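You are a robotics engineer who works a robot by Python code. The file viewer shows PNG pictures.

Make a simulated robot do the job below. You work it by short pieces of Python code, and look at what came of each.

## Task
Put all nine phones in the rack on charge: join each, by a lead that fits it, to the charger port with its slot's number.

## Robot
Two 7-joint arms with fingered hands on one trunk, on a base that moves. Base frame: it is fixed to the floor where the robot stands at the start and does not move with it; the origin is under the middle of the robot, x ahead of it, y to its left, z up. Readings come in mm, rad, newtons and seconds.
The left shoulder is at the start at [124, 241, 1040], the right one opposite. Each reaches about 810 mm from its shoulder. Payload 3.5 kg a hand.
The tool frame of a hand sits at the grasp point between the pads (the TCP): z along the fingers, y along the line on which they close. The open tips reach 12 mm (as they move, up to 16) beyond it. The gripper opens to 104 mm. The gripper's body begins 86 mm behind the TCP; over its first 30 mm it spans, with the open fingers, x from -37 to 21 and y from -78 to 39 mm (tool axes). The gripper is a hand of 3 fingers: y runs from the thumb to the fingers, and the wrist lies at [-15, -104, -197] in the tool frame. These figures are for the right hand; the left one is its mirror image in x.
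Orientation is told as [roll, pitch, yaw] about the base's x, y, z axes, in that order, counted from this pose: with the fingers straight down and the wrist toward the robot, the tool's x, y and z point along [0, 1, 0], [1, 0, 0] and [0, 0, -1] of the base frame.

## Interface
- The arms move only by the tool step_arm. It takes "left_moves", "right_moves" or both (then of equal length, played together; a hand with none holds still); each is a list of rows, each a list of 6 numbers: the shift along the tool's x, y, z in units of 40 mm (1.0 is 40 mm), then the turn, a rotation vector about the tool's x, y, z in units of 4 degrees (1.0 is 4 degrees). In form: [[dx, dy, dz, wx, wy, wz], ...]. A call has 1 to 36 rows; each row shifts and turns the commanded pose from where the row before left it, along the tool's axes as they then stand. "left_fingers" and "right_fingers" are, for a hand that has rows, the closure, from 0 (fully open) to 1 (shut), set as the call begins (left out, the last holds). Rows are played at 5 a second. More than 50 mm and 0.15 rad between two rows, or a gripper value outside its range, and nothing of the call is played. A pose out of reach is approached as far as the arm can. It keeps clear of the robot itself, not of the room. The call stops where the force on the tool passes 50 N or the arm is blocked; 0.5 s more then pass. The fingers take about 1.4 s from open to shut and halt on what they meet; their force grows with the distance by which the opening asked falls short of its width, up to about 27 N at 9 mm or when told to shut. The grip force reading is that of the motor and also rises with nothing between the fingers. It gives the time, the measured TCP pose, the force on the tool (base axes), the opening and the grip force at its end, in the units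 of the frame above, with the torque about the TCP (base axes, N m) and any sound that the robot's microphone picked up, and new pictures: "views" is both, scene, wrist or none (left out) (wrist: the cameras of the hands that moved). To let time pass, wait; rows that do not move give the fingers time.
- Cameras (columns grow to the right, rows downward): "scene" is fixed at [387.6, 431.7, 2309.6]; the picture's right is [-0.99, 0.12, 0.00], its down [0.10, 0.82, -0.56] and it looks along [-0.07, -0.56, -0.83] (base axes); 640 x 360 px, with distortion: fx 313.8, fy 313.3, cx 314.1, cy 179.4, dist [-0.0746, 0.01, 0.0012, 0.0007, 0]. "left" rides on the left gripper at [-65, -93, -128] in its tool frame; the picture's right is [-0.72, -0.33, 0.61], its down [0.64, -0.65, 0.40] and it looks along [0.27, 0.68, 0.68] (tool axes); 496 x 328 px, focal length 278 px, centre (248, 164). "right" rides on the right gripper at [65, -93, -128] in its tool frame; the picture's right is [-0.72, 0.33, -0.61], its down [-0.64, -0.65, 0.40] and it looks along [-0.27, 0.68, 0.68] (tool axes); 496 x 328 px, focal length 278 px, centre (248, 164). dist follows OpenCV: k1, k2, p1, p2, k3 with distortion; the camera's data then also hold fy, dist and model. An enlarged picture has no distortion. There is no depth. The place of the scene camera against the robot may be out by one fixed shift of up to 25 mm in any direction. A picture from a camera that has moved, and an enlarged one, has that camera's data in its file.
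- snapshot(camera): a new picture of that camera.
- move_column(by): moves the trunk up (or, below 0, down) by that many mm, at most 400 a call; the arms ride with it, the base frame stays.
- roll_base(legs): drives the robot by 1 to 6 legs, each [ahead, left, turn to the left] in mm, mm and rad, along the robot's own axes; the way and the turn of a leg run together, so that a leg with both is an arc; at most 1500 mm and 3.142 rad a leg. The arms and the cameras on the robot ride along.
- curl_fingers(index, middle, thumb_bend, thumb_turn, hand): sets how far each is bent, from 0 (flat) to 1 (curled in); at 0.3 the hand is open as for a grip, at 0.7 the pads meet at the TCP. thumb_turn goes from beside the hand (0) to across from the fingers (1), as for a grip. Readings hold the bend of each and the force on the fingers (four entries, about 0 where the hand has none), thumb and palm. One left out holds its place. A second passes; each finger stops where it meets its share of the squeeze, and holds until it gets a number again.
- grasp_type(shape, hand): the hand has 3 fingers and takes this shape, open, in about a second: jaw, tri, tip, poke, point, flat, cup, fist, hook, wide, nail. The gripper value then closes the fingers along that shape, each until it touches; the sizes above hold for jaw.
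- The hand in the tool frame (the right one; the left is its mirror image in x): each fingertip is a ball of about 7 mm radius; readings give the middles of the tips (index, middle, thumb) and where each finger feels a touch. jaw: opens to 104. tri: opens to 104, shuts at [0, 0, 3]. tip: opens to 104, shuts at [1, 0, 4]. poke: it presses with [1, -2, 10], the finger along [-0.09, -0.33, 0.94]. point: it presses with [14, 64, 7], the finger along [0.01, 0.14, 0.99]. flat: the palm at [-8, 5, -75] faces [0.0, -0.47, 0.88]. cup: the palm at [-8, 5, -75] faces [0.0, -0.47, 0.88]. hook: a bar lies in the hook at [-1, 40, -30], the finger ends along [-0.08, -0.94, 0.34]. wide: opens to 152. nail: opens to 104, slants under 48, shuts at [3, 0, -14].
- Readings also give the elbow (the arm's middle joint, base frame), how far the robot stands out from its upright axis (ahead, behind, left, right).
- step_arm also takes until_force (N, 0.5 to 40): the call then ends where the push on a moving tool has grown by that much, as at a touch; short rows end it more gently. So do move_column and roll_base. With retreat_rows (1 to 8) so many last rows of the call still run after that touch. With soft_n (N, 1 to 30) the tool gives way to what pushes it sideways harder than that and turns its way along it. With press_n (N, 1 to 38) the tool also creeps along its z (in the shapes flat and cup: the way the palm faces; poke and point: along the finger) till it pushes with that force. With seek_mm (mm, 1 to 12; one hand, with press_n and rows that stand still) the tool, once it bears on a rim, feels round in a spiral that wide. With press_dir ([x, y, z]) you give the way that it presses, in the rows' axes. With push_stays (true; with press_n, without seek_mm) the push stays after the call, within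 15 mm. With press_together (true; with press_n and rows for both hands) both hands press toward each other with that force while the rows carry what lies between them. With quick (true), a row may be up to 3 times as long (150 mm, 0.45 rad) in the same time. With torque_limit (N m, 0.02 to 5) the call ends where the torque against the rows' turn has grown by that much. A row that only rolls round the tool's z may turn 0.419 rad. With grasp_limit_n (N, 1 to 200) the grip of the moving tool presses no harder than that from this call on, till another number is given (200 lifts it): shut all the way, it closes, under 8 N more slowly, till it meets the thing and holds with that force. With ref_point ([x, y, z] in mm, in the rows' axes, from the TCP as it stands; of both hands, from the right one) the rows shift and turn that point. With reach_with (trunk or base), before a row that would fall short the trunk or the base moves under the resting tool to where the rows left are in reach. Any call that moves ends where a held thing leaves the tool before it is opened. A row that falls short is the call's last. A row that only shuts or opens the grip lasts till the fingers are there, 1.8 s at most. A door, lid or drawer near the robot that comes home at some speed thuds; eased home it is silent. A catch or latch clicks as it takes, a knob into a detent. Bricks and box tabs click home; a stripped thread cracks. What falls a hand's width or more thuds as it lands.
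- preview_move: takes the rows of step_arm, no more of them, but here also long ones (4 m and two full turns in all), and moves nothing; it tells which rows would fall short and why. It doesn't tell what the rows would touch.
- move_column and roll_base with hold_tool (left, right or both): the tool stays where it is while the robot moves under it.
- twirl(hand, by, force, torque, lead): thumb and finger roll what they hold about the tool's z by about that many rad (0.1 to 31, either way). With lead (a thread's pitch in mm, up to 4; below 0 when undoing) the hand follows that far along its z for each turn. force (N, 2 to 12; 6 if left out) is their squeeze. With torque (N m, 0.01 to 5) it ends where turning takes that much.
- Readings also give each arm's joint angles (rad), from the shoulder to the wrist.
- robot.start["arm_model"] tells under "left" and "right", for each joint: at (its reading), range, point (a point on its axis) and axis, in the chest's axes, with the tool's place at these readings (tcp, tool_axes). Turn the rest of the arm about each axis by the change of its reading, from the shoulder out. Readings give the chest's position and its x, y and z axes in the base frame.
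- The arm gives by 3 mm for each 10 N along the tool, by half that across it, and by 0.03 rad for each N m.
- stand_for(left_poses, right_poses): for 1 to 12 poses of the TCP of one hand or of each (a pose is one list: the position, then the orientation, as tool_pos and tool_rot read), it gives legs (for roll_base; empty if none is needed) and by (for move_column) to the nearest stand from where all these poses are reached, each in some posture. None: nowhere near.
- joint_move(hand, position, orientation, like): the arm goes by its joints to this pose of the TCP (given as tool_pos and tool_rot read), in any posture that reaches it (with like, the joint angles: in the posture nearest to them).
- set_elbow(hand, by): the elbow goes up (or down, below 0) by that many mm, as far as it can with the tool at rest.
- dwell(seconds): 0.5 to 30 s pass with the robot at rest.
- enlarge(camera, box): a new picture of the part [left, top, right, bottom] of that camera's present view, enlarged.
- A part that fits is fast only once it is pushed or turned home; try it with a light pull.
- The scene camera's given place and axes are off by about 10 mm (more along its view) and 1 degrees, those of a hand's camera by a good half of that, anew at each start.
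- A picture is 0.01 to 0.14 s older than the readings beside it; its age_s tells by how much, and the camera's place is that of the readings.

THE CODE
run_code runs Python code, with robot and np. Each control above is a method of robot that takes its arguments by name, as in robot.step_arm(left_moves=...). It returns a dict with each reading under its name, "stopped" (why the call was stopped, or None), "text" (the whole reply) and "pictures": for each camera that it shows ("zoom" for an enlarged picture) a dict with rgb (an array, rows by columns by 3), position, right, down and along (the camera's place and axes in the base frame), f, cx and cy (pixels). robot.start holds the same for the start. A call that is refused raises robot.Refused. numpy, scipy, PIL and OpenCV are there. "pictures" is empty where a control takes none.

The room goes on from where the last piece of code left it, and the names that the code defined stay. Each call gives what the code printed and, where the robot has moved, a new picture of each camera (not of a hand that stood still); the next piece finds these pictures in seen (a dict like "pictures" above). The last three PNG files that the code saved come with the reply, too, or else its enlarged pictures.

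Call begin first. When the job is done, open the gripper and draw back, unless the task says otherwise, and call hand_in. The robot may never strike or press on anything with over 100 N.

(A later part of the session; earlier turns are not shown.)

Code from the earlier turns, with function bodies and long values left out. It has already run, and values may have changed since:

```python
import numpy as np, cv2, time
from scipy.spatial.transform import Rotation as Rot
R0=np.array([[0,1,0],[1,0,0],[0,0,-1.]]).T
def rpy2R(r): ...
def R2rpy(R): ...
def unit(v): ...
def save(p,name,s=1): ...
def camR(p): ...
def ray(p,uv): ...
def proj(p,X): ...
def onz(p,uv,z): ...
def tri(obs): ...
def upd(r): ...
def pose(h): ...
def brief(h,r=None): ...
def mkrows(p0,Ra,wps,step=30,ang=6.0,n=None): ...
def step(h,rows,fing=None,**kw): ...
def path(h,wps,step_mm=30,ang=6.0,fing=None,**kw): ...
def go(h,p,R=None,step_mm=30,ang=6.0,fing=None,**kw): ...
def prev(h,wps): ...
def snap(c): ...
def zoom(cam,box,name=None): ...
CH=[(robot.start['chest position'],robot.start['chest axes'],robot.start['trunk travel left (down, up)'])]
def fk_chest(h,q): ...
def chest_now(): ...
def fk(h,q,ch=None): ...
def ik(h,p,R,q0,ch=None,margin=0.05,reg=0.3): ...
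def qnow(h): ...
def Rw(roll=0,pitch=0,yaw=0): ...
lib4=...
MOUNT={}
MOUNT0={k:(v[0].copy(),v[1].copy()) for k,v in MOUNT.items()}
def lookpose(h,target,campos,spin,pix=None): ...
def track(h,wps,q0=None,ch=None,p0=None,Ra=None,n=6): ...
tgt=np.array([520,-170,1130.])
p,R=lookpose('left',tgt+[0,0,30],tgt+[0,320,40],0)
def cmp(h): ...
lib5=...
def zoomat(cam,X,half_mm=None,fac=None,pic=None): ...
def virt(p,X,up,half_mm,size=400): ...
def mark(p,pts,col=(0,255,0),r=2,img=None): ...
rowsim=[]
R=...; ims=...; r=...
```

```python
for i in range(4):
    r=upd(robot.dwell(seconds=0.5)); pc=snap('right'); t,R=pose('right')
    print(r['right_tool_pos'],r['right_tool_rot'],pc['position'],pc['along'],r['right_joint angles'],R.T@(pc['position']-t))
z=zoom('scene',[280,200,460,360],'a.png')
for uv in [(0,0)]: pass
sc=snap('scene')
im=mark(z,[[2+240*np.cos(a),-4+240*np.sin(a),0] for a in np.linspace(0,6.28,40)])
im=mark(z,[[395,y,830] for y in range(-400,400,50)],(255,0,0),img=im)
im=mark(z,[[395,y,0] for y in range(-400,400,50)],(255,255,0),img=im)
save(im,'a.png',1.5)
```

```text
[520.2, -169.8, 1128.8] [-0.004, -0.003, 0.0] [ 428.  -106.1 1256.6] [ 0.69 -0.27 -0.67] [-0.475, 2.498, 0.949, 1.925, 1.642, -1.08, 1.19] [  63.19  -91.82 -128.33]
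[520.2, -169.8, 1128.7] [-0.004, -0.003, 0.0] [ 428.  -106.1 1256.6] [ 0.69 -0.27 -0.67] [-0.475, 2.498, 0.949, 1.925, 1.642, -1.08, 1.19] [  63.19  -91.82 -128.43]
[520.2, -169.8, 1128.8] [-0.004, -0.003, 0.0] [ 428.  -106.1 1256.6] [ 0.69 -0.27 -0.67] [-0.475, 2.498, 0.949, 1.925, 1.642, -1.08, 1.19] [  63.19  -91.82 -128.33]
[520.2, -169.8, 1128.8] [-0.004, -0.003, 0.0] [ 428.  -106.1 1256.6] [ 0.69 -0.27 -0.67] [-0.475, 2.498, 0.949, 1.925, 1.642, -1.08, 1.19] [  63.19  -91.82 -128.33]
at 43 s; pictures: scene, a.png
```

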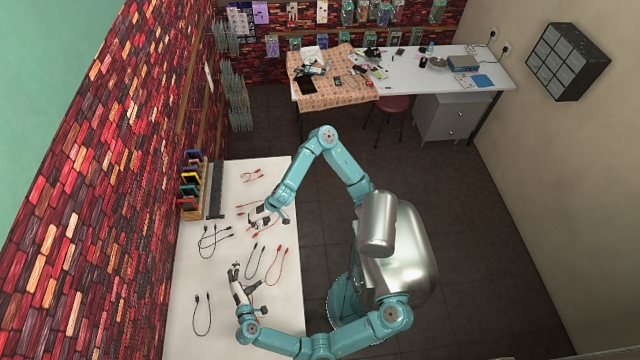

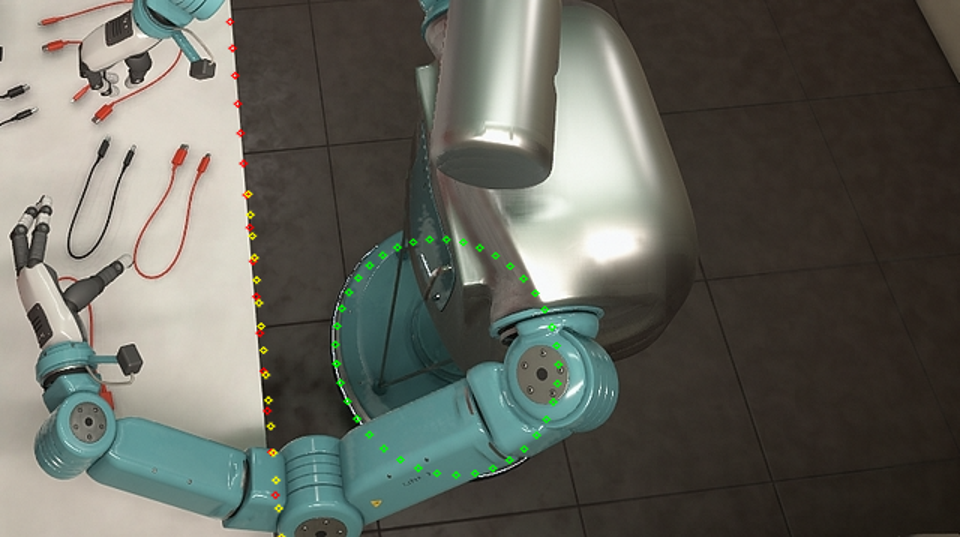

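```python
r=upd(robot.grasp_type(shape='tip',hand='right'))
r=upd(robot.roll_base(legs=[[0,-440,0],[100,0,0]])); print(r['text'])
```

```text
t: 48.1
left_tool_pos: [677.5, -436.4, 1091.5]
left_tool_rot: [-1.105, -0.367, -0.624]
left_wrist_force: [-0.2, 0.3, 0.6]
left_torque: [0.02, 0.0, 0.0]
left_grip_width: 103.8
left_gripper_force: 0.1
left_shape: jaw
left_bend: [0.3, 0.3, 0.3, 0.97]
left_finger forces: [0.0, 0.1, 0.0, 0.0, 0.1, 0.0]
left_fingertips: [[-5.5, 58.0, 3.0], [11.4, 59.0, 4.0], [-0.2, -59.2, 2.7]]
left_joint angles: [1.121, 0.236, -0.426, 1.243, 1.761, -1.203, 0.016]
left_elbow: [437.6, -139.1, 1013.0]
right_tool_pos: [623.0, -609.1, 1131.0]
right_tool_rot: [-0.004, -0.005, 0.002]
right_wrist_force: [-0.3, 0.3, -0.4]
right_torque: [-0.02, 0.0, 0.0]
right_grip_width: 97.4
right_gripper_force: 0.1
right_shape: tip
right_bend: [0.31, 0.93, 0.34, 0.97]
right_finger forces: [0.0, 0.0, 0.1, 0.1, 0.0, 0.0]
right_fingertips: [[-0.2, 57.5, 2.7], [-8.7, -3.6, -46.3], [-0.3, -59.2, 1.8]]
right_joint angles: [-0.475, 2.499, 0.949, 1.923, 1.642, -1.08, 1.189]
right_elbow: [348.3, -842.9, 1359.6]
trunk travel left (down, up): [-260.0, 494.0]
robot x, y, heading: [104.0, -440.0, -0.001]
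stands out: [658.0, 240.0, 368.0, 476.0]
chest position: [160.0, -441.2, 1165.6]
chest axes: [[0.9869, 0.0023, -0.1612], [-0.0024, 1.0, 0.0], [0.1612, 0.0003, 0.9869]]
at 48 s; pictures: scene, right, left
```

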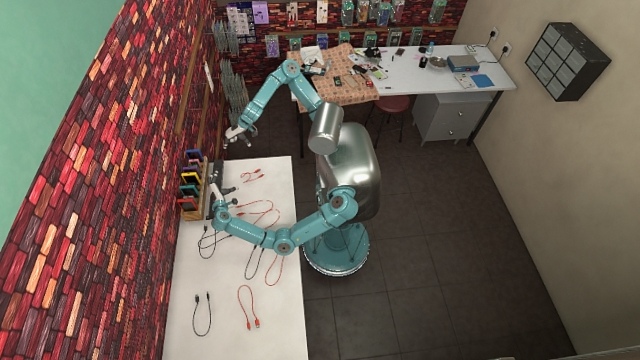

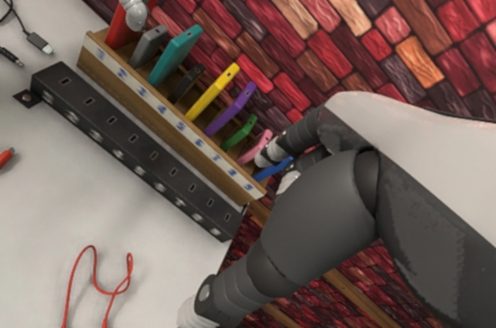

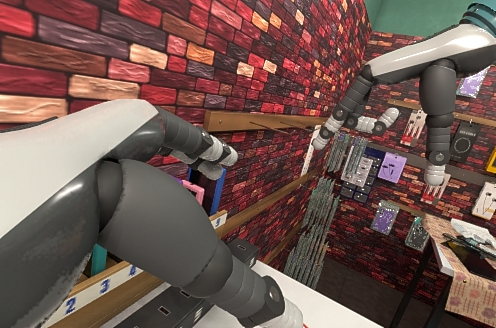

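```python
PARK={'left':(np.array([480,-60,1200.]),Rw(-20,-20,0)),'right':(np.array([480,-850,1200.]),Rw(20,-20,0))}
print(prev('left',[PARK['left']])['text'])
r=go('left',*PARK['left']); brief('left')
CAL=[]
def grab(h,tag=''):
    upd(robot.dwell(seconds=0.5)); pc=snap(h); t,R=pose(h)
    d=dict(h=h,pic=pc,t=t,R=R,q=qnow(h),ch=chest_now(),tag=tag); CAL.append(d); return d
rng=np.random.default_rng(1)
def cands(h,N):
    out=[]; q=qnow(h); p0,Ra=pose(h); sg=1 if h=='left' else -1
    tries=0
    while len(out)<N and tries<200:
        tries+=1
        cam=np.array([rng.uniform(480,660),-550+sg*rng.uniform(-60,230),rng.uniform(1080,1330)])
        tg=np.array([880,rng.uniform(-620,-480),rng.uniform(900,980)])
        p,R=lookpose(h,tg,cam,rng.uniform(-70,70),pix=(248+sg*100,100))
        if p[2]<1030 or p[0]>740: continue
        q1,e=track(h,[(p,R)],q0=q,p0=p0,Ra=Ra)
        _,_,pts=fk(h,q1)
        if e>2 or pts[3:,2].min()<1000: continue
        out.append((p,R)); q=q1; p0,Ra=p,R
    return out
C=cands('right',12)
for p,R in C: print(p,np.degrees(R2rpy(R)))
```

```text
every row is in reach
left fingertips at the last pose, as now bent (base frame): [[535.0, -66.0, 1219.0], [538.0, -51.0, 1213.0], [425.0, -60.0, 1178.0]]
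left t 53.9 pos [ 477.2  -60.3 1200.6] rpy [-20.3 -19.8   0.2] F [ 0.3  0.  -0.1] w 103.8 gf 0.1 stop None
[ 712.8  -693.75 1096.83] [-2.22 -2.61 -9.71]
[ 674.87 -745.64 1057.28] [ -0.54 -15.16  17.29]
[ 568.6  -587.38 1107.45] [ 37.68  15.86 -50.54]
[ 674.44 -676.29 1048.65] [ 39.81  31.85 -34.54]
[ 625.77 -548.8  1076.59] [ 34.06  13.45 -43.02]
[ 634.98 -619.15 1136.39] [ 17.38   9.01 -28.8 ]
[ 574.28 -714.31 1095.76] [ 39.69  11.64 -16.  ]
[ 618.48 -594.16 1186.6 ] [-6.28 -7.2  -1.16]
[ 625.61 -704.01 1152.57] [ 7.97 -3.9   9.9 ]
[ 676.85 -643.98 1064.49] [ 28.52  16.34 -45.92]
[ 638.6  -705.35 1083.87] [  1.49 -19.48  12.64]
[ 705.76 -761.51 1145.12] [-3.01 -4.4  22.27]
at 54 s; pictures: scene, left
```

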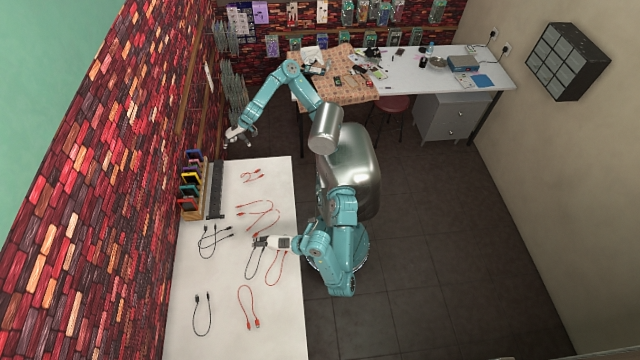

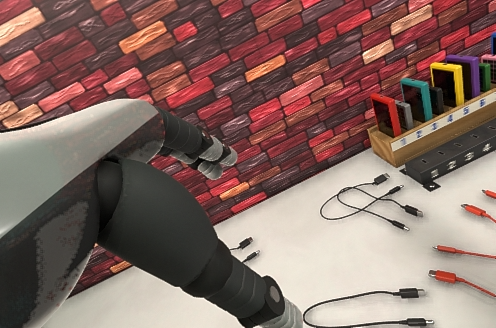

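```python
def runcal(h,C):
    for p,R in C:
        r=go(h,p,R)
        if r['stopped']: brief(h); return False
        d=grab(h); 
        d['zs']=[zoomat(h,X,fac=3,pic=d['pic']) for X in [(816,-470,873),(816,-650,873),(922,-470,990),(922,-650,990)]]
        print(np.round(d['t']-p,1),np.round(np.degrees(Rot.from_matrix(d['R']@R.T).as_rotvec()),1),d['R'].T@(d['pic']['position']-d['t']),fk(h,d['q'])[0]-d['t'])
    return True
ok=runcal('right',C)
r=go('right',*PARK['right']); brief('right')
CL=cands('left',12)
for p,R in CL: print(p,np.degrees(R2rpy(R)))
ims=[d['pic']['rgb'] for d in CAL]
save(np.vstack([np.hstack(ims[i:i+3]) for i in range(0,12,3)]),'a.png')
```

```text
[ 0.6 -0.1  1.7] [ 0.1 -0.2  0. ] [  65.25  -91.89 -128.69] [ 0.41 -0.83  0.25]
[ 0.2  0.1 -1.7] [-0.2 -0.1 -0.2] [  64.86  -92.16 -127.85] [ 0.34  0.19 -0.99]
[-2.1  0.2  0.3] [-0.1  0.   0.3] [  65.22  -91.29 -129.12] [ 0.15 -0.37  0.02]
[ 2.  -0.   0.8] [ 0.   0.2 -0.2] [  65.3   -92.91 -127.5 ] [-1.    0.18  0.21]
[ 0.5 -3.5  0.7] [ 0.   0.1 -0.2] [  65.29  -93.04 -127.85] [-0.71  0.16 -0.15]
[ 1.5  2.6 -2.5] [ 0.  -0.1  0.4] [  64.24  -94.53 -130.09] [-1.72 -0.71  0.23]
[-1.6  1.3 -0.2] [-0.  -0.1 -0.1] [  66.02  -93.81 -128.91] [-0.94 -0.34 -0.14]
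[-3.  -2.1  3.4] [ 0.1  0.2 -0.1] [  65.08  -91.25 -128.28] [-0.27 -0.24 -0.47]
[ 2.2  2.2 -1.8] [-0.2 -0.3 -0.1] [  63.96  -91.47 -128.03] [ 0.33 -1.07 -0.02]
[-1.4 -1.2 -1.8] [ 0.2  0.4 -0. ] [  65.73  -93.47 -129.04] [1.28 1.16 1.24]
[ 0.5 -0.7  2.2] [-0.3 -0.3  0.3] [  64.38  -91.1  -128.68] [ 1.   -0.88  0.65]
[ 1.6  0.6 -0.6] [ 0.   0.2 -0. ] [  65.13  -92.78 -127.58] [ 0.06 -1.27  0.18]
right t 102.3 pos [ 476.3 -851.7 1200.4] rpy [ 20.1 -20.1  -0.2] F [ 0.2 -0.7  0.2] w 97.2 gf 0.1 stop None
[ 613.08 -323.07 1126.55] [-26.52  -1.72  -0.65]
[ 633.78 -301.83 1118.39] [  2.56 -15.9  -18.59]
[ 636.6  -385.95 1083.69] [-38.78  10.25  17.92]
[ 697.35 -321.47 1097.55] [ 21.59 -24.89 -38.14]
[ 653.24 -377.84 1033.14] [-42.92   1.55  12.08]
[ 644.77 -379.39 1145.24] [-41.73  36.24  28.25]
[ 638.96 -376.67 1154.29] [-38.5   31.26  21.48]
[ 681.03 -334.46 1100.04] [  9.54 -19.64 -36.25]
[ 734.39 -370.43 1115.92] [ 35.52 -22.08 -58.69]
[ 623.09 -405.78 1084.37] [-42.98  15.16  12.65]
[ 663.88 -379.03 1044.85] [-49.34  18.77  19.22]
[ 617.72 -365.61 1052.26] [-29.33  -6.59  -1.67]
at 102 s; pictures: scene, right, a.png
```

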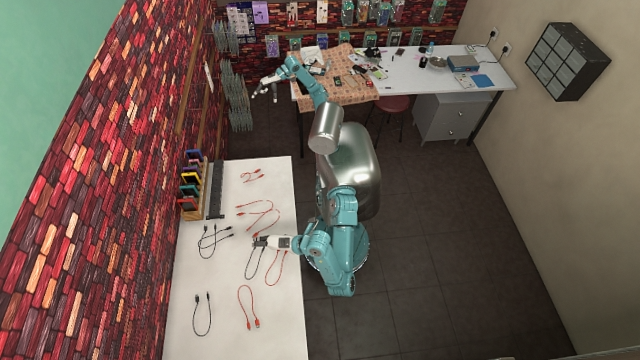

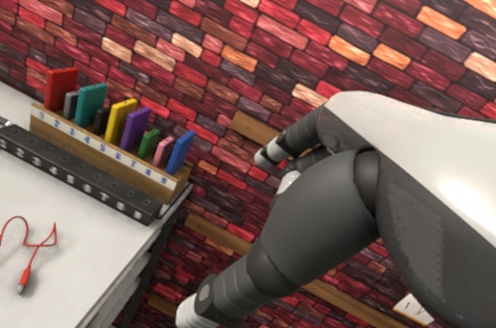

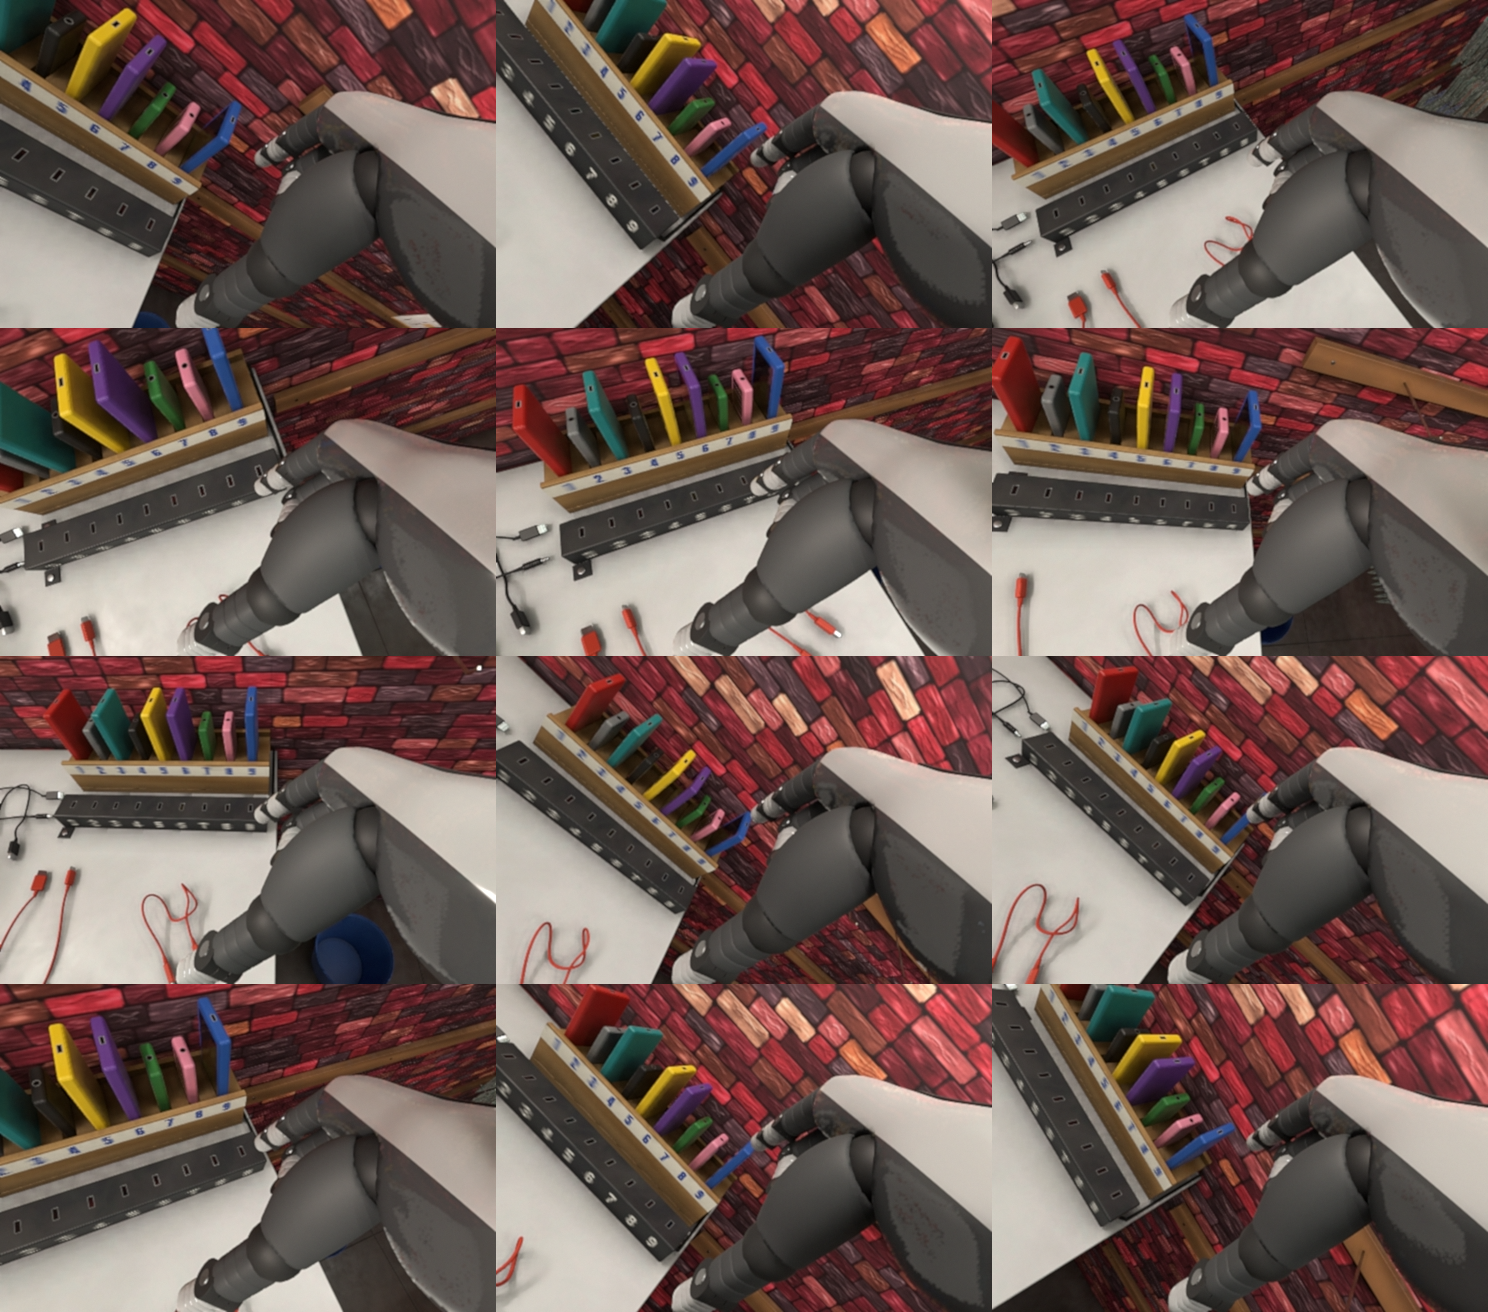

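```python
ok=runcal('left',CL)
ims=[d['pic']['rgb'] for d in CAL[12:]]
save(np.vstack([np.hstack(ims[i:i+3]) for i in range(0,12,3)]),'a.png')
ims=[z['rgb'] for z in CAL[20]['zs']]
save(np.vstack([np.hstack(ims[i:i+2]) for i in range(0,4,2)]),'b.png')
```

```text
[ 3.   2.5 -5.2] [0.2 0.1 0.1] [ -65.43  -92.32 -129.89] [ 1.02  0.78 -0.23]
[-0.2 -3.9  2.9] [-0.1 -0.  -0.1] [ -64.41  -92.07 -128.48] [-1.05  0.51 -0.32]
[-0.8  1.6 -0.1] [0.1 0.2 0.1] [ -66.37  -92.99 -128.71] [ 1.4   0.97 -1.03]
[0.4 0.3 1. ] [-0.4 -0.  -0.3] [ -65.29  -92.2  -127.09] [ 0.14  0.07 -2.  ]
[ 1.5 -0.4 -1. ] [ 0.4 -0.   0. ] [ -66.03  -92.82 -128.12] [-0.67 -0.44 -0.76]
[-0.3 -1.7 -0.6] [-0.1 -0.3  0.1] [ -66.08  -94.12 -127.64] [0.19 0.56 0.19]
[-1.9 -0.7 -0.3] [0.  0.3 0.1] [ -65.39  -91.66 -130.27] [ 0.46  1.14 -0.29]
[1.7 1.2 1.3] [ 0.  -0.3 -0.1] [ -64.07  -92.33 -130.41] [-0.18 -0.06  0.98]
[-0.9  0.6 -1.2] [-0.1  0.4  0.1] [ -64.59  -91.79 -130.07] [-1.26 -0.57 -0.35]
[-0.8  2.   0.7] [ 0.5  0.  -0.1] [ -66.47  -92.34 -127.88] [-0.69 -2.05  0.05]
[ 0.8 -0.8 -1.7] [-0.3 -0.1  0.1] [ -68.05  -93.38 -129.12] [0.02 1.17 0.9 ]
[ 0.5 -1.5 -0.6] [-0.1 -0.3  0.1] [ -64.37  -90.78 -130.66] [ 0.5  -0.38 -0.27]
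at 153 s; pictures: scene, left, a.png, b.png
```

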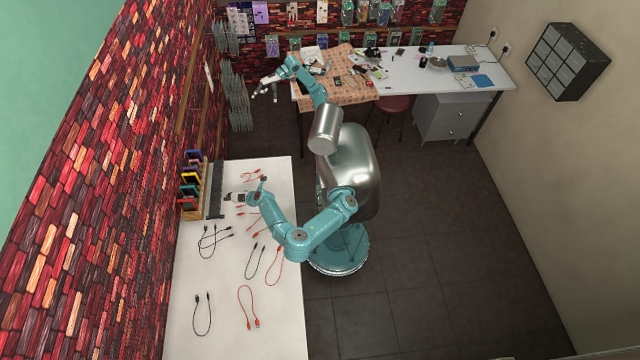

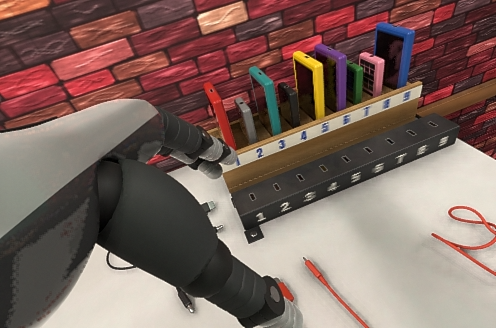

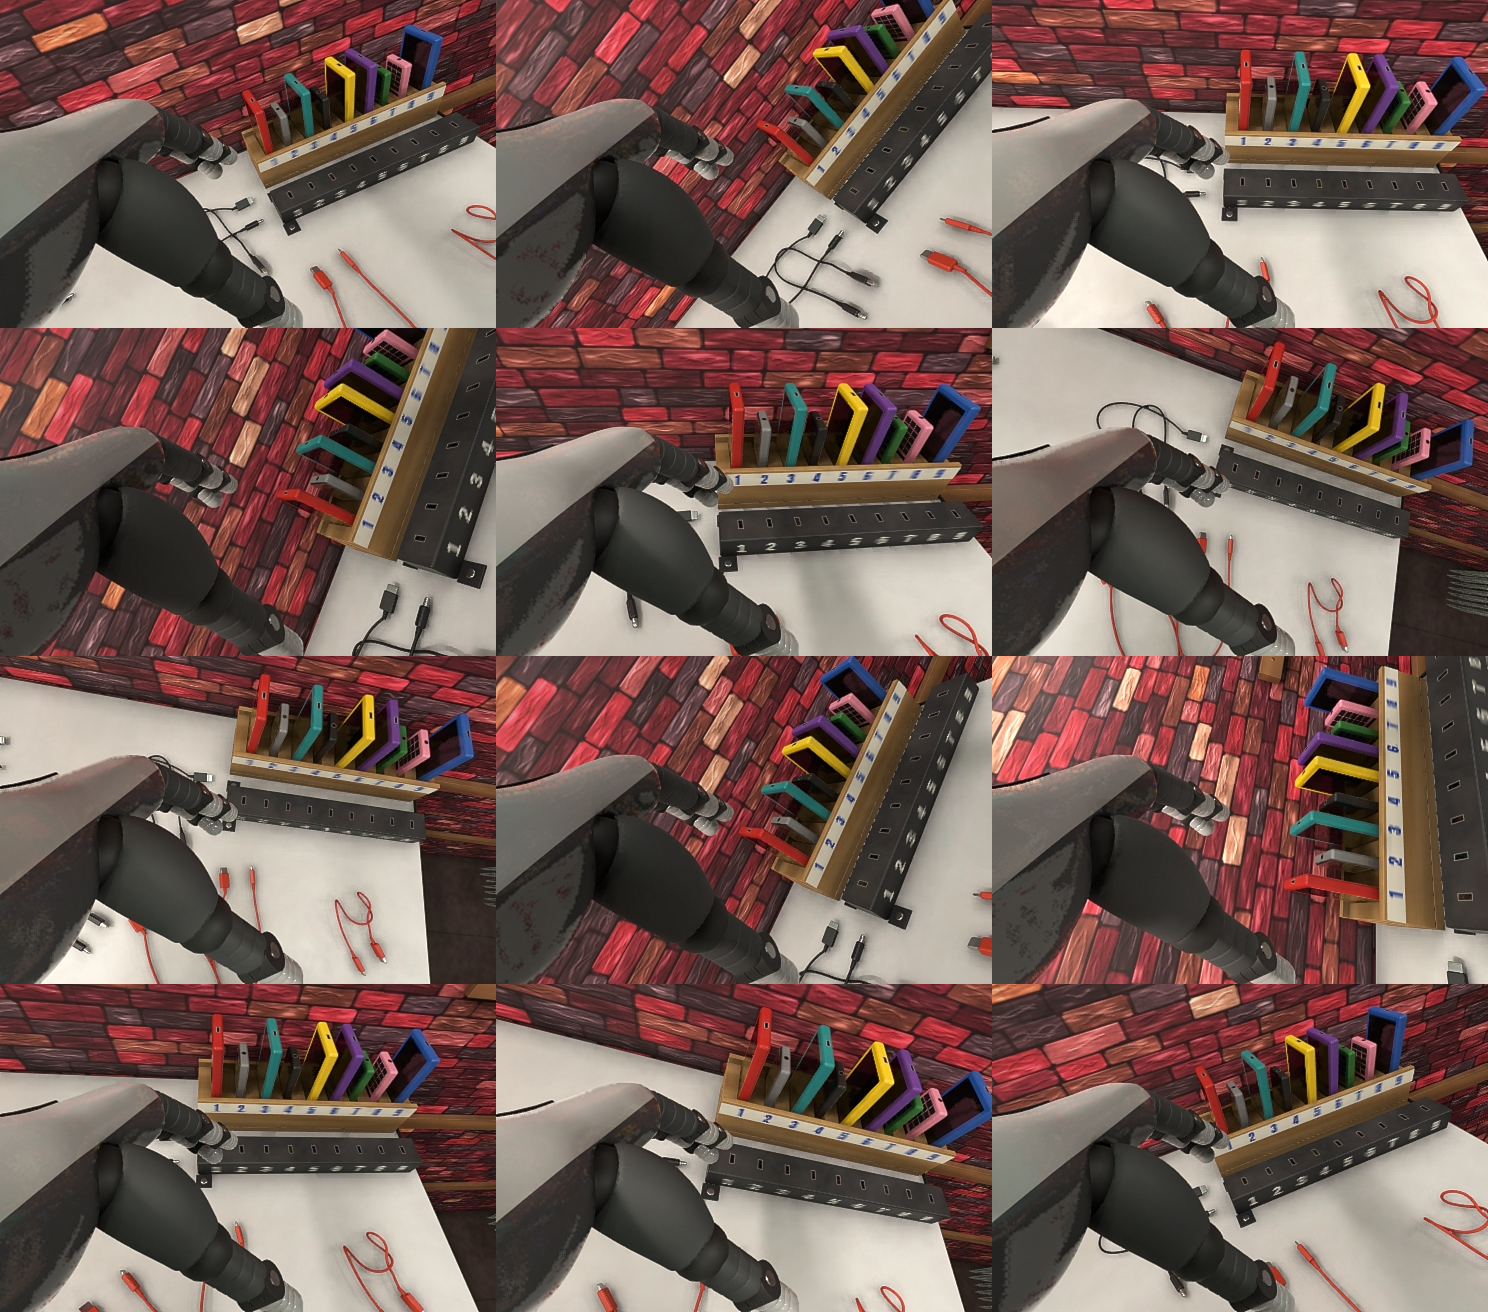

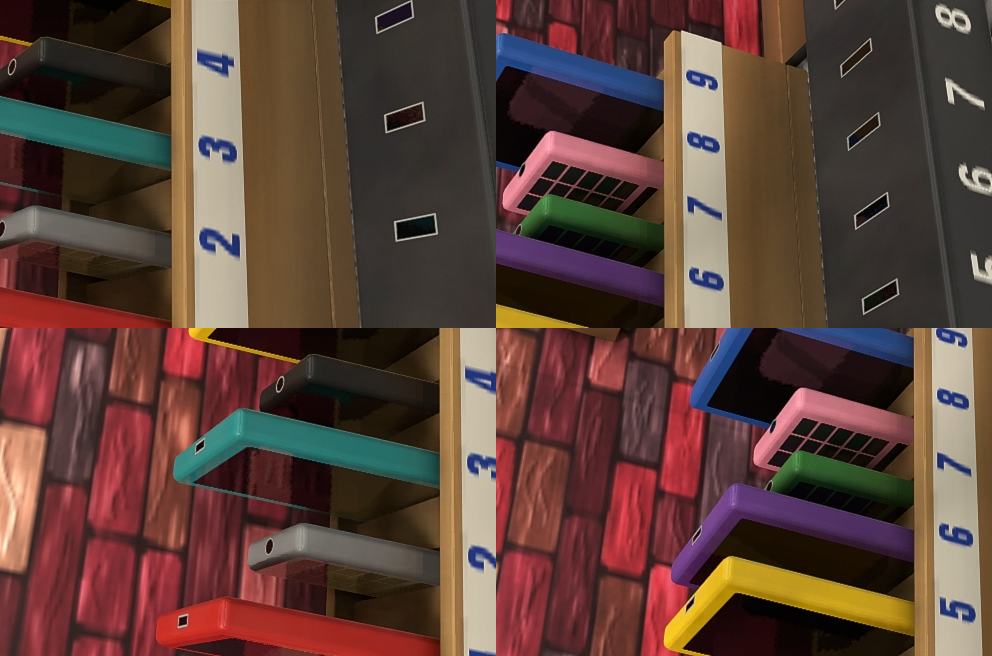

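```python
import pickle
pickle.dump(CAL,open('cal.pkl','wb'))
lib6 = r'''
HM={'left':np.array([(0,120),(100,90),(165,95),(245,145),(245,185),(215,205),(240,245),(290,272),(315,328),(0,328)]),
    'right':np.array([(496,110),(400,88),(325,85),(245,150),(255,200),(245,240),(195,275),(168,328),(496,328)])}
def planeimg(p,O,U,V,W,H,mask=None):
    g=np.mgrid[0:H,0:W].astype(float)
    P=np.array(O,float)+g[1][...,None]*np.array(U,float)+g[0][...,None]*np.array(V,float)
    uv=(proj(p,P)-0.5).astype(np.float32)
    front=((P-p['position'])@np.array(p['along']))>20
    uv[~front]=-100
    im=cv2.remap(np.asarray(p['rgb']).astype(np.uint8),uv[...,0],uv[...,1],cv2.INTER_CUBIC)
    m=np.full(p['rgb'].shape[:2],255,np.uint8) if mask is None else mask
    return im,cv2.remap(m,uv[...,0],uv[...,1],cv2.INTER_NEAREST)
def virt(p,X,up,half_mm,size=400):
    o=np.array(p['position'],float); a=unit(np.array(X)-o); rt=unit(np.cross(a,up)); dn=np.cross(a,rt)
    f=size/2/half_mm*np.linalg.norm(np.array(X)-o)
    v=dict(position=o,right=rt,down=dn,along=a,f=f,cx=size/2,cy=size/2)
    g=np.mgrid[0:size,0:size].astype(float)+0.5
    P=o+100*(a+((g[1]-size/2)/f)[...,None]*rt+((g[0]-size/2)/f)[...,None]*dn)
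    uv=(proj(p,P)-0.5).astype(np.float32)
    v['rgb']=cv2.remap(np.asarray(p['rgb']).astype(np.uint8),uv[...,0],uv[...,1],cv2.INTER_CUBIC)
    return v
def mark(p,pts,col=(0,255,0),r=2,img=None):
    im=np.ascontiguousarray(np.asarray(p['rgb']).astype(np.uint8)).copy() if img is None else img
    for X in pts:
        u=proj(p,X)-0.5
        if np.abs(u).max()<1e4: cv2.circle(im,(int(round(u[0]*16)),int(round(u[1]*16))),int(r*16),col,1,cv2.LINE_AA,4)
    return im
'''
open('lib6.py','w').write(lib6); exec(lib6)
def wallmask(d):
    p=d['pic']; m=np.full((328,496),255,np.uint8); cv2.fillPoly(m,[HM[d['h']].astype(np.int32)],0)
    box=np.array([[x,y,z] for x in (770,985) for y in (-765,-365) for z in (825,1020 if x>800 else 880)]+[[880,-380,1020],[880,-740,1020]])
    cv2.fillConvexPoly(m,cv2.convexHull(proj(p,box).astype(np.int32)),0)
    return m
WX=1005
sift=cv2.SIFT_create(contrastThreshold=0.02)
FE=[]
for d in CAL:
    im,m=planeimg(d['pic'],(WX,0,1350),(0,-1,0),(0,0,-1),1000,510,wallmask(d))
    m=cv2.erode(m,np.ones((15,15)))
    g=cv2.cvtColor(im,cv2.COLOR_RGB2GRAY); kp,de=sift.detectAndCompute(g,m)
    FE.append((np.array([k.pt for k in kp]).reshape(-1,2),de,im,m))
print([len(f[0]) for f in FE])
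save(np.vstack([FE[i][2]*(FE[i][3][...,None]>0) for i in (2,7,12)]),'a.png')
```

```text
[202, 259, 60, 0, 52, 172, 203, 393, 329, 57, 378, 278, 1325, 1072, 596, 1688, 466, 240, 415, 1360, 1312, 465, 565, 897]
at 153 s; pictures: a.png
```

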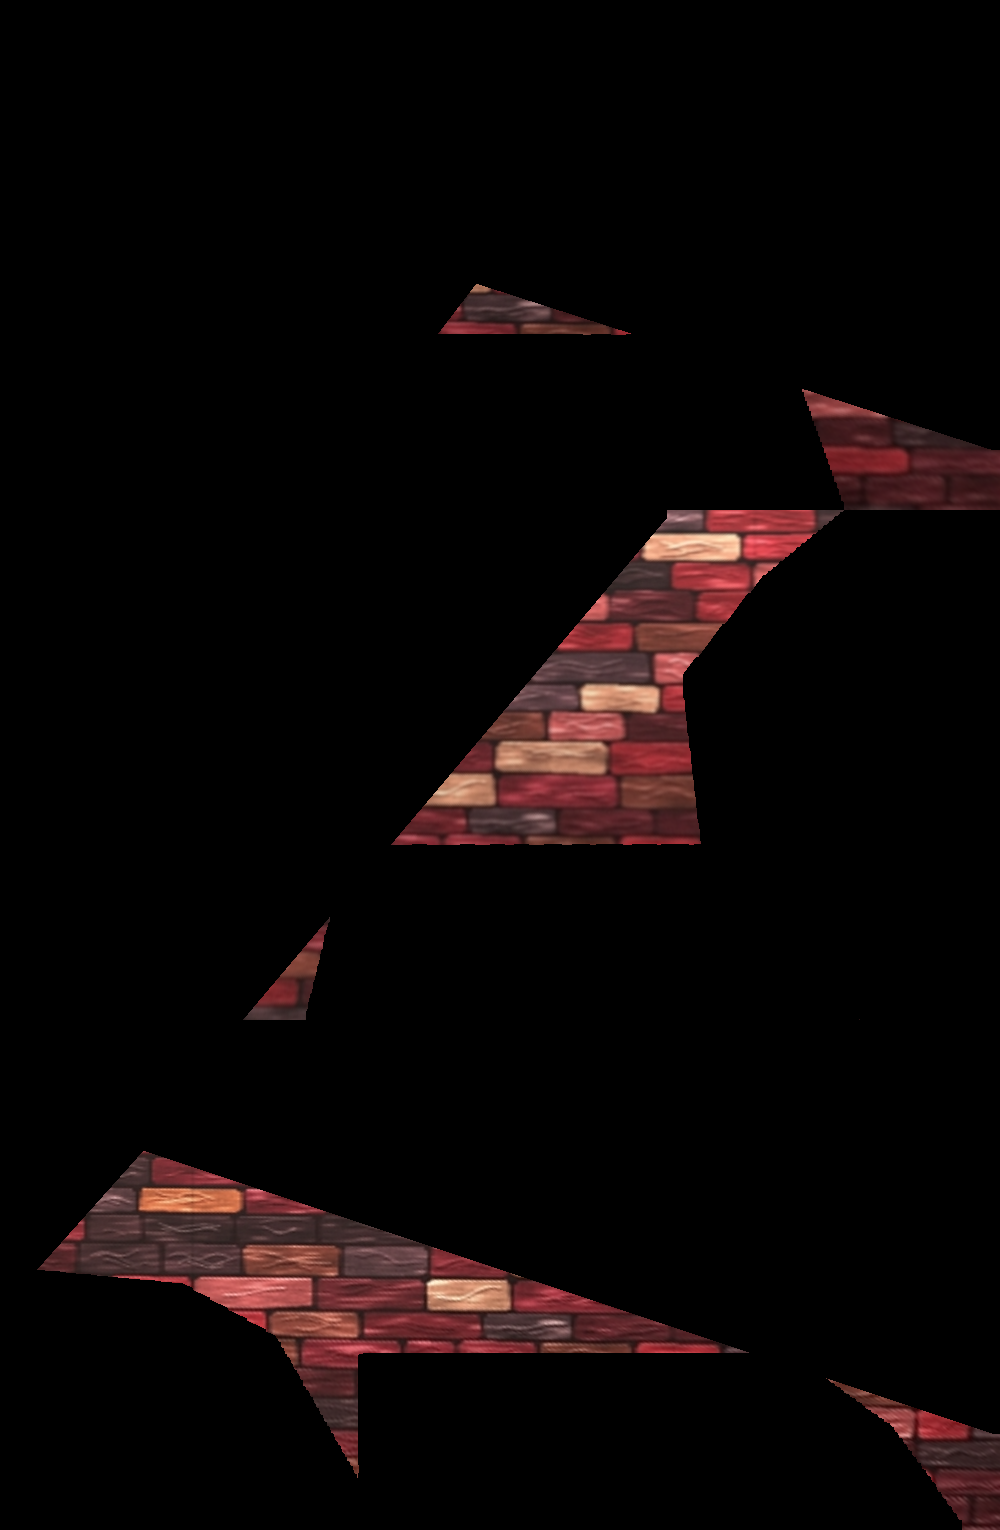

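```python
PORT=np.array([[816,-399-40*i,873.] for i in range(9)])
BARREL=[2,4,7,8]
SOCK=np.array([[922,-399-40*i,970. if i+1 in BARREL else 1008.] for i in range(9)])
def patch(p,X,half=19,s=4):
    n=int(2*half*s); return planeimg(p,np.array(X)+[half,half,0],(0,-1/s,0),(-1/s,0,0),n,n)
def bestz(d,X):
    b=None
    for z in d['zs']:
        uv=proj(z,X); m=min(uv[0],496-uv[0],uv[1],328-uv[1])
        if b is None or m>b[0]: b=(m,z)
    return b[1]
for nm,PP in (('a.png',PORT),('b.png',SOCK)):
    save(np.vstack([np.hstack([patch(bestz(CAL[i],X),X)[0] for X in PP]) for i in (0,3,5,7,12,15,17,20,21)]),nm)
```

```text
at 153 s; pictures: a.png, b.png
```

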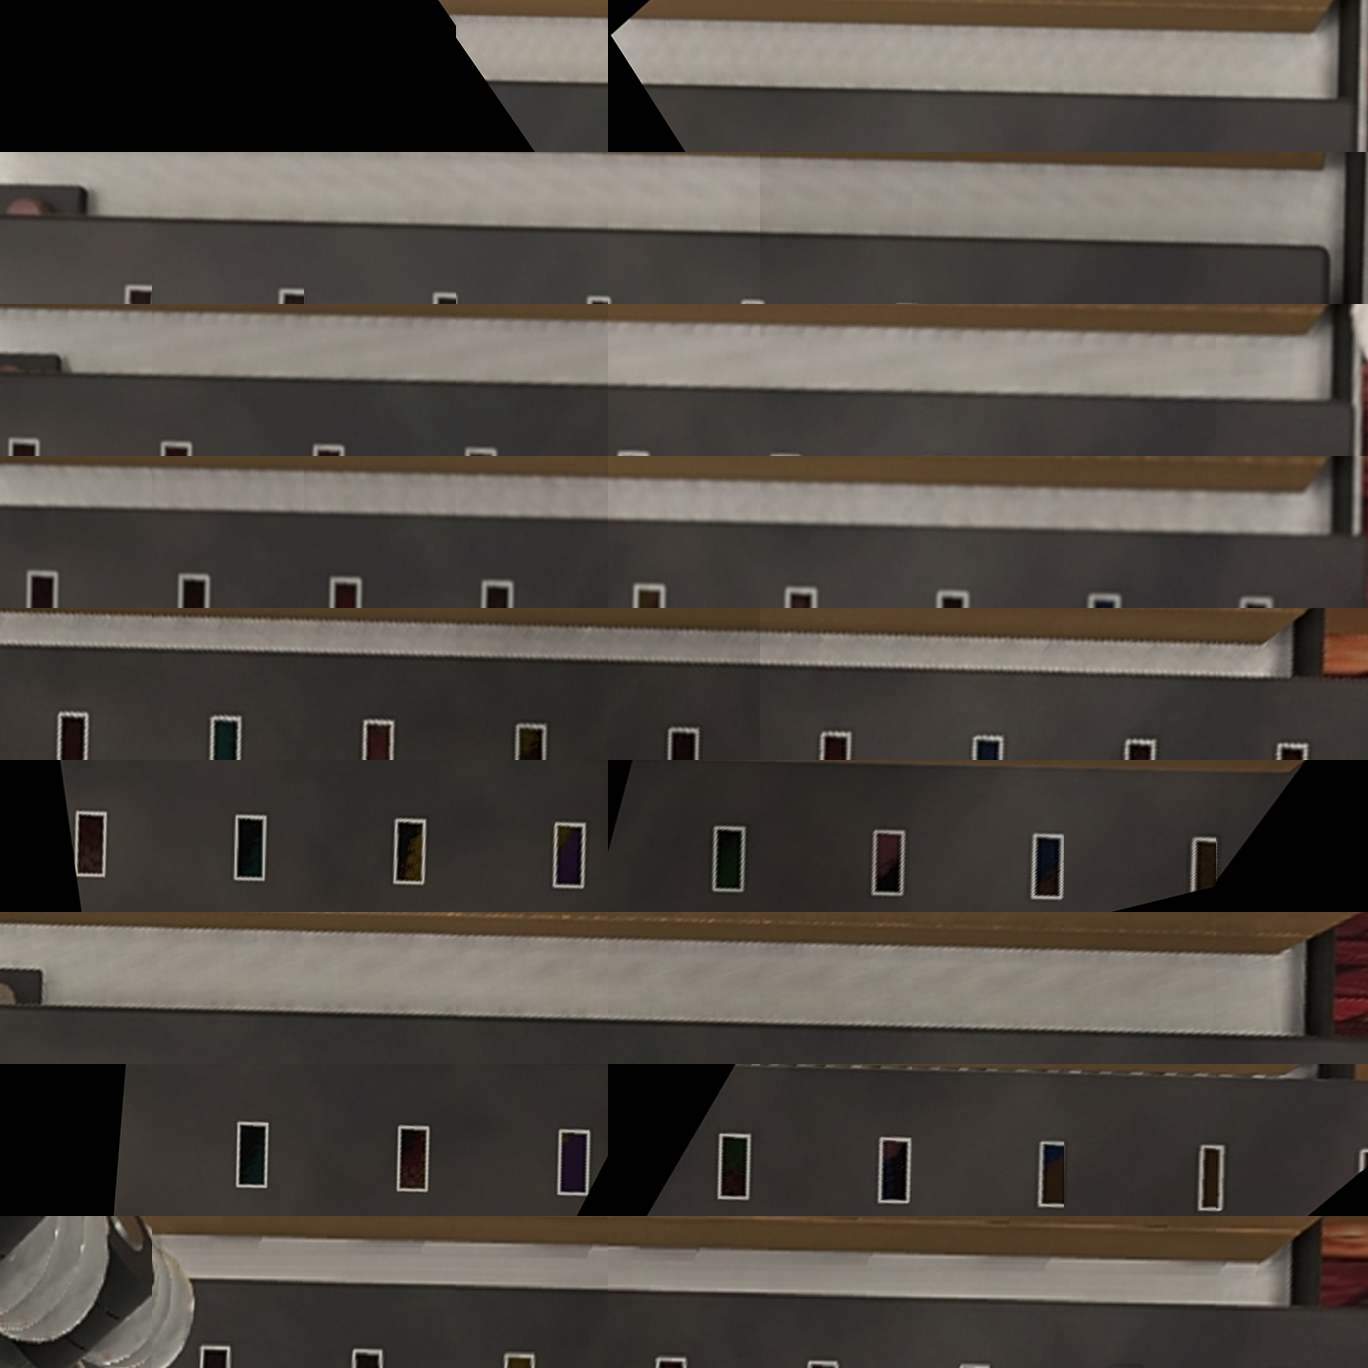

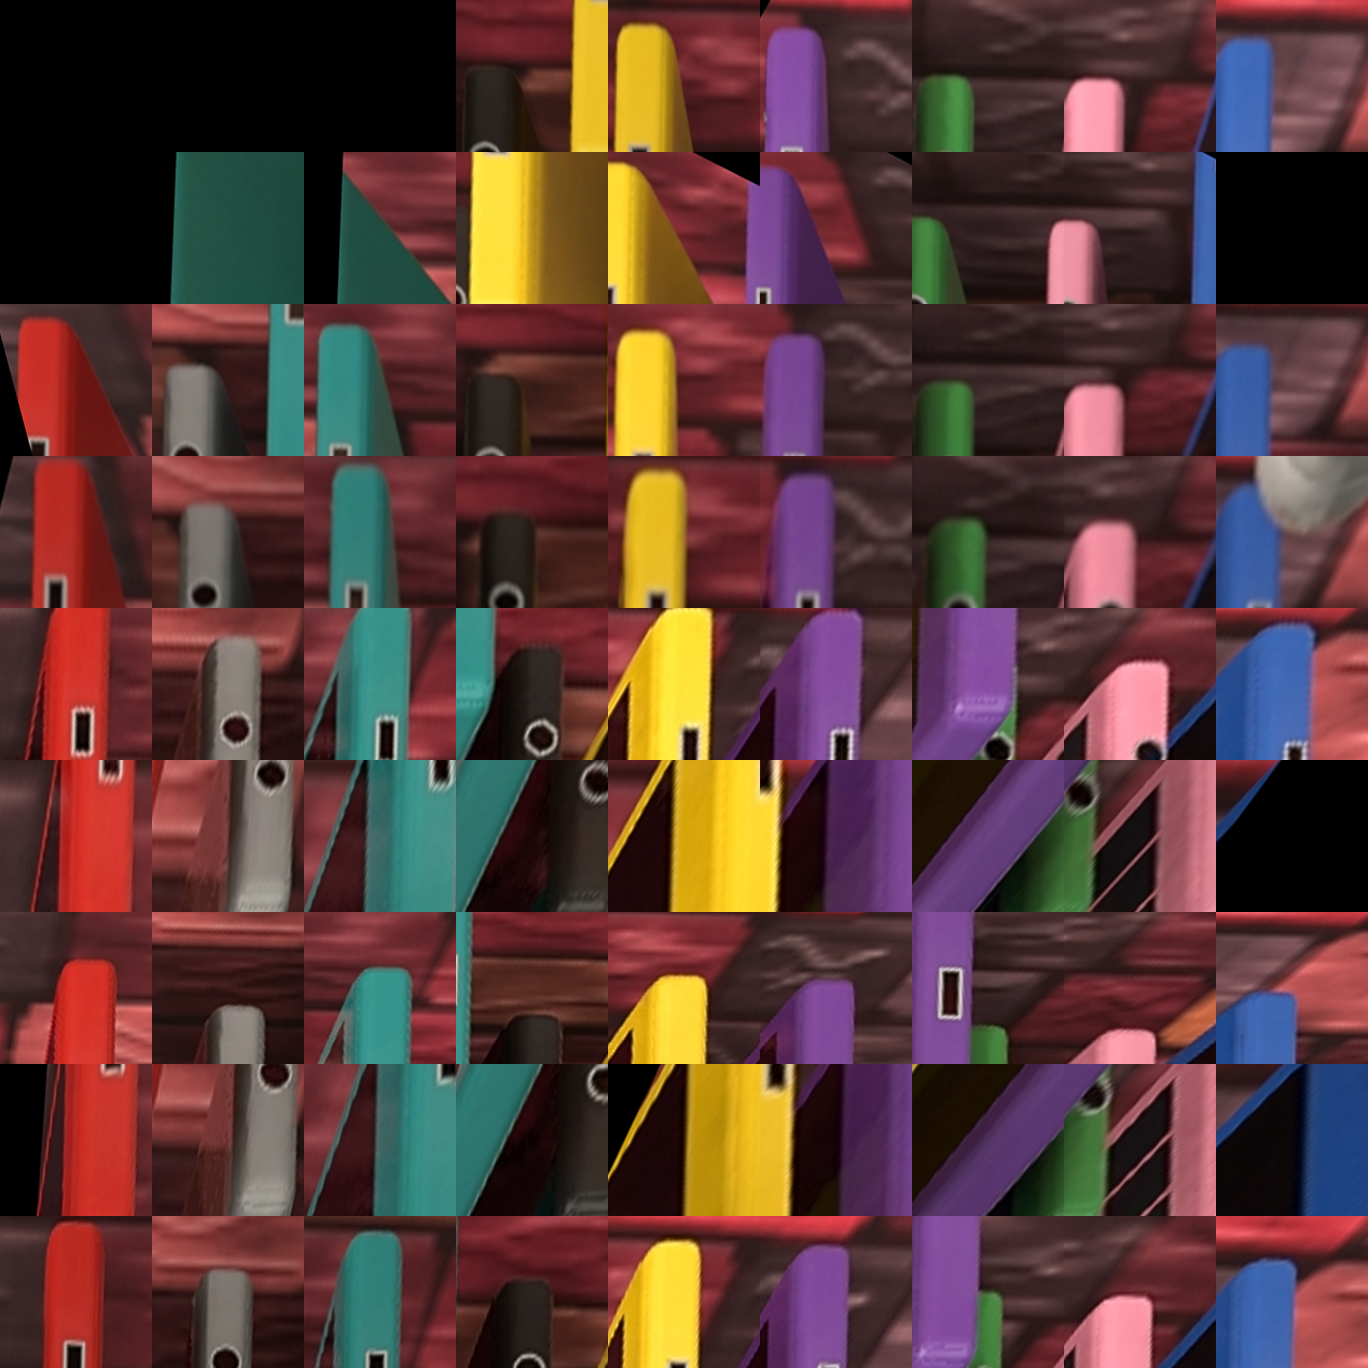

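```python
def ob(i,X,u,v):
    return (CAL[i]['pic'],proj(CAL[i]['pic'],X+np.array([(76-v)/4,(76-u)/4,0])))
P1,e=tri([ob(15,PORT[0],90,84),ob(12,PORT[0],73,137),ob(7,PORT[0],42,147),ob(5,PORT[0],24,168)]); print(P1,e)
S1,e=tri([ob(12,SOCK[0],83,123),ob(15,SOCK[0],110,-2),ob(7,SOCK[0],55,143),ob(21,SOCK[0],74,148)]); print(S1,e)
S2,e=tri([ob(12,SOCK[1],84,122),ob(15,SOCK[1],118,16),ob(7,SOCK[1],52,139),ob(21,SOCK[1],73,146)]); print(S2,e)
dirr=np.array([-1.0,-40,0])
PORT=np.array([P1+dirr*i for i in range(9)])
SOCK=np.array([(S2+dirr*(i-1)) if i+1 in BARREL else S1+dirr*i for i in range(9)])
def template(kind,s=4):
    S=8*s; n=int(22*S); im=np.zeros((n,n),np.float32); c=n/2
    if kind=='B':
        im[:]=0.4
        cv2.circle(im,(int(c),int(c)),int(3.9*S),1.0,-1); cv2.circle(im,(int(c),int(c)),int(3.0*S),0.0,-1)
        w=h=5.0
    else:
        a,b=(3.85,8.0) if kind=='A' else (2.8,6.1); im[:]=0.25 if kind=='A' else 0.4
        im[int(c-b*S):int(c+b*S),int(c-a*S):int(c+a*S)]=1; im[int(c-(b-.9)*S):int(c+(b-.9)*S),int(c-(a-.9)*S):int(c+(a-.9)*S)]=0.1
        w,h=a+1,b+1.2
    im=cv2.resize(im,None,fx=1/8,fy=1/8,interpolation=cv2.INTER_AREA); im=cv2.GaussianBlur(im,(0,0),1.0)
    c=im.shape[0]//2; w=int(w*s); h=int(h*s); return im[c-h:c+h,c-w:c+w]
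TPL={k:template(k) for k in 'ABC'}
def detect(p,X,kind,half=19,s=4):
    im,m=patch(p,X,half,s); g=im.min(2).astype(np.float32)
    T=TPL[kind]; r=cv2.matchTemplate(g,T,cv2.TM_CCOEFF_NORMED)
    mm=cv2.matchTemplate((m>0).astype(np.float32),np.ones_like(T),cv2.TM_CCORR)/T.size; r[mm<0.99]=-1
    j,i=np.unravel_index(np.argmax(r),r.shape); sc=r[j,i]
    if not(0<j<r.shape[0]-1 and 0<i<r.shape[1]-1) or r[j-1:j+2,i-1:i+2].min()<0: return None,0
    di=0.5*(r[j,i-1]-r[j,i+1])/(r[j,i-1]-2*sc+r[j,i+1]); dj=0.5*(r[j-1,i]-r[j+1,i])/(r[j-1,i]-2*sc+r[j+1,i])
    u=i+di+(T.shape[1]-1)/2; v=j+dj+(T.shape[0]-1)/2
    return np.array(X)+[half-v/s,half-u/s,0],sc
KIND=['A']*9+['B' if i+1 in BARREL else 'C' for i in range(9)]
PTS=np.vstack([PORT,SOCK]); OBS=[]
for ci,d in enumerate(CAL):
    for k,X in enumerate(PTS):
        z=bestz(d,X); Y,sc=detect(z,X,KIND[k])
        if Y is not None and sc>0.62:
            OBS.append((ci,k,camR(z).T@unit(Y-z['position']),sc,Y-X))
print(len(OBS),np.bincount([o[0] for o in OBS]),np.bincount([o[1] for o in OBS]))
print(np.percentile([o[3] for o in OBS],[5,50,95]))
for nm,PP in (('a.png',PORT),('b.png',SOCK)):
    save(np.vstack([np.hstack([patch(bestz(CAL[i],X),X)[0] for X in PP]) for i in (3,7,12,17,20)]),nm)
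```

```text
[ 783.21 -395.47  897.68] [3.81 2.08 2.39 2.33]
[ 886.21 -397.5  1023.28] [1.66 3.21 2.46 2.48]
[ 885.56 -435.01  988.53] [1.62 3.56 2.61 2.66]
304 [ 8 13 15 12 15 14 15 15 15 12 15 14 12 15 12 13  9 13 11 17  9 10 10 10] [17 23 22 22 23 18 16  8  0 15 19 19 24 23 20 18 14  3]
[0.64 0.71 0.86]
at 153 s; pictures: a.png, b.png
```

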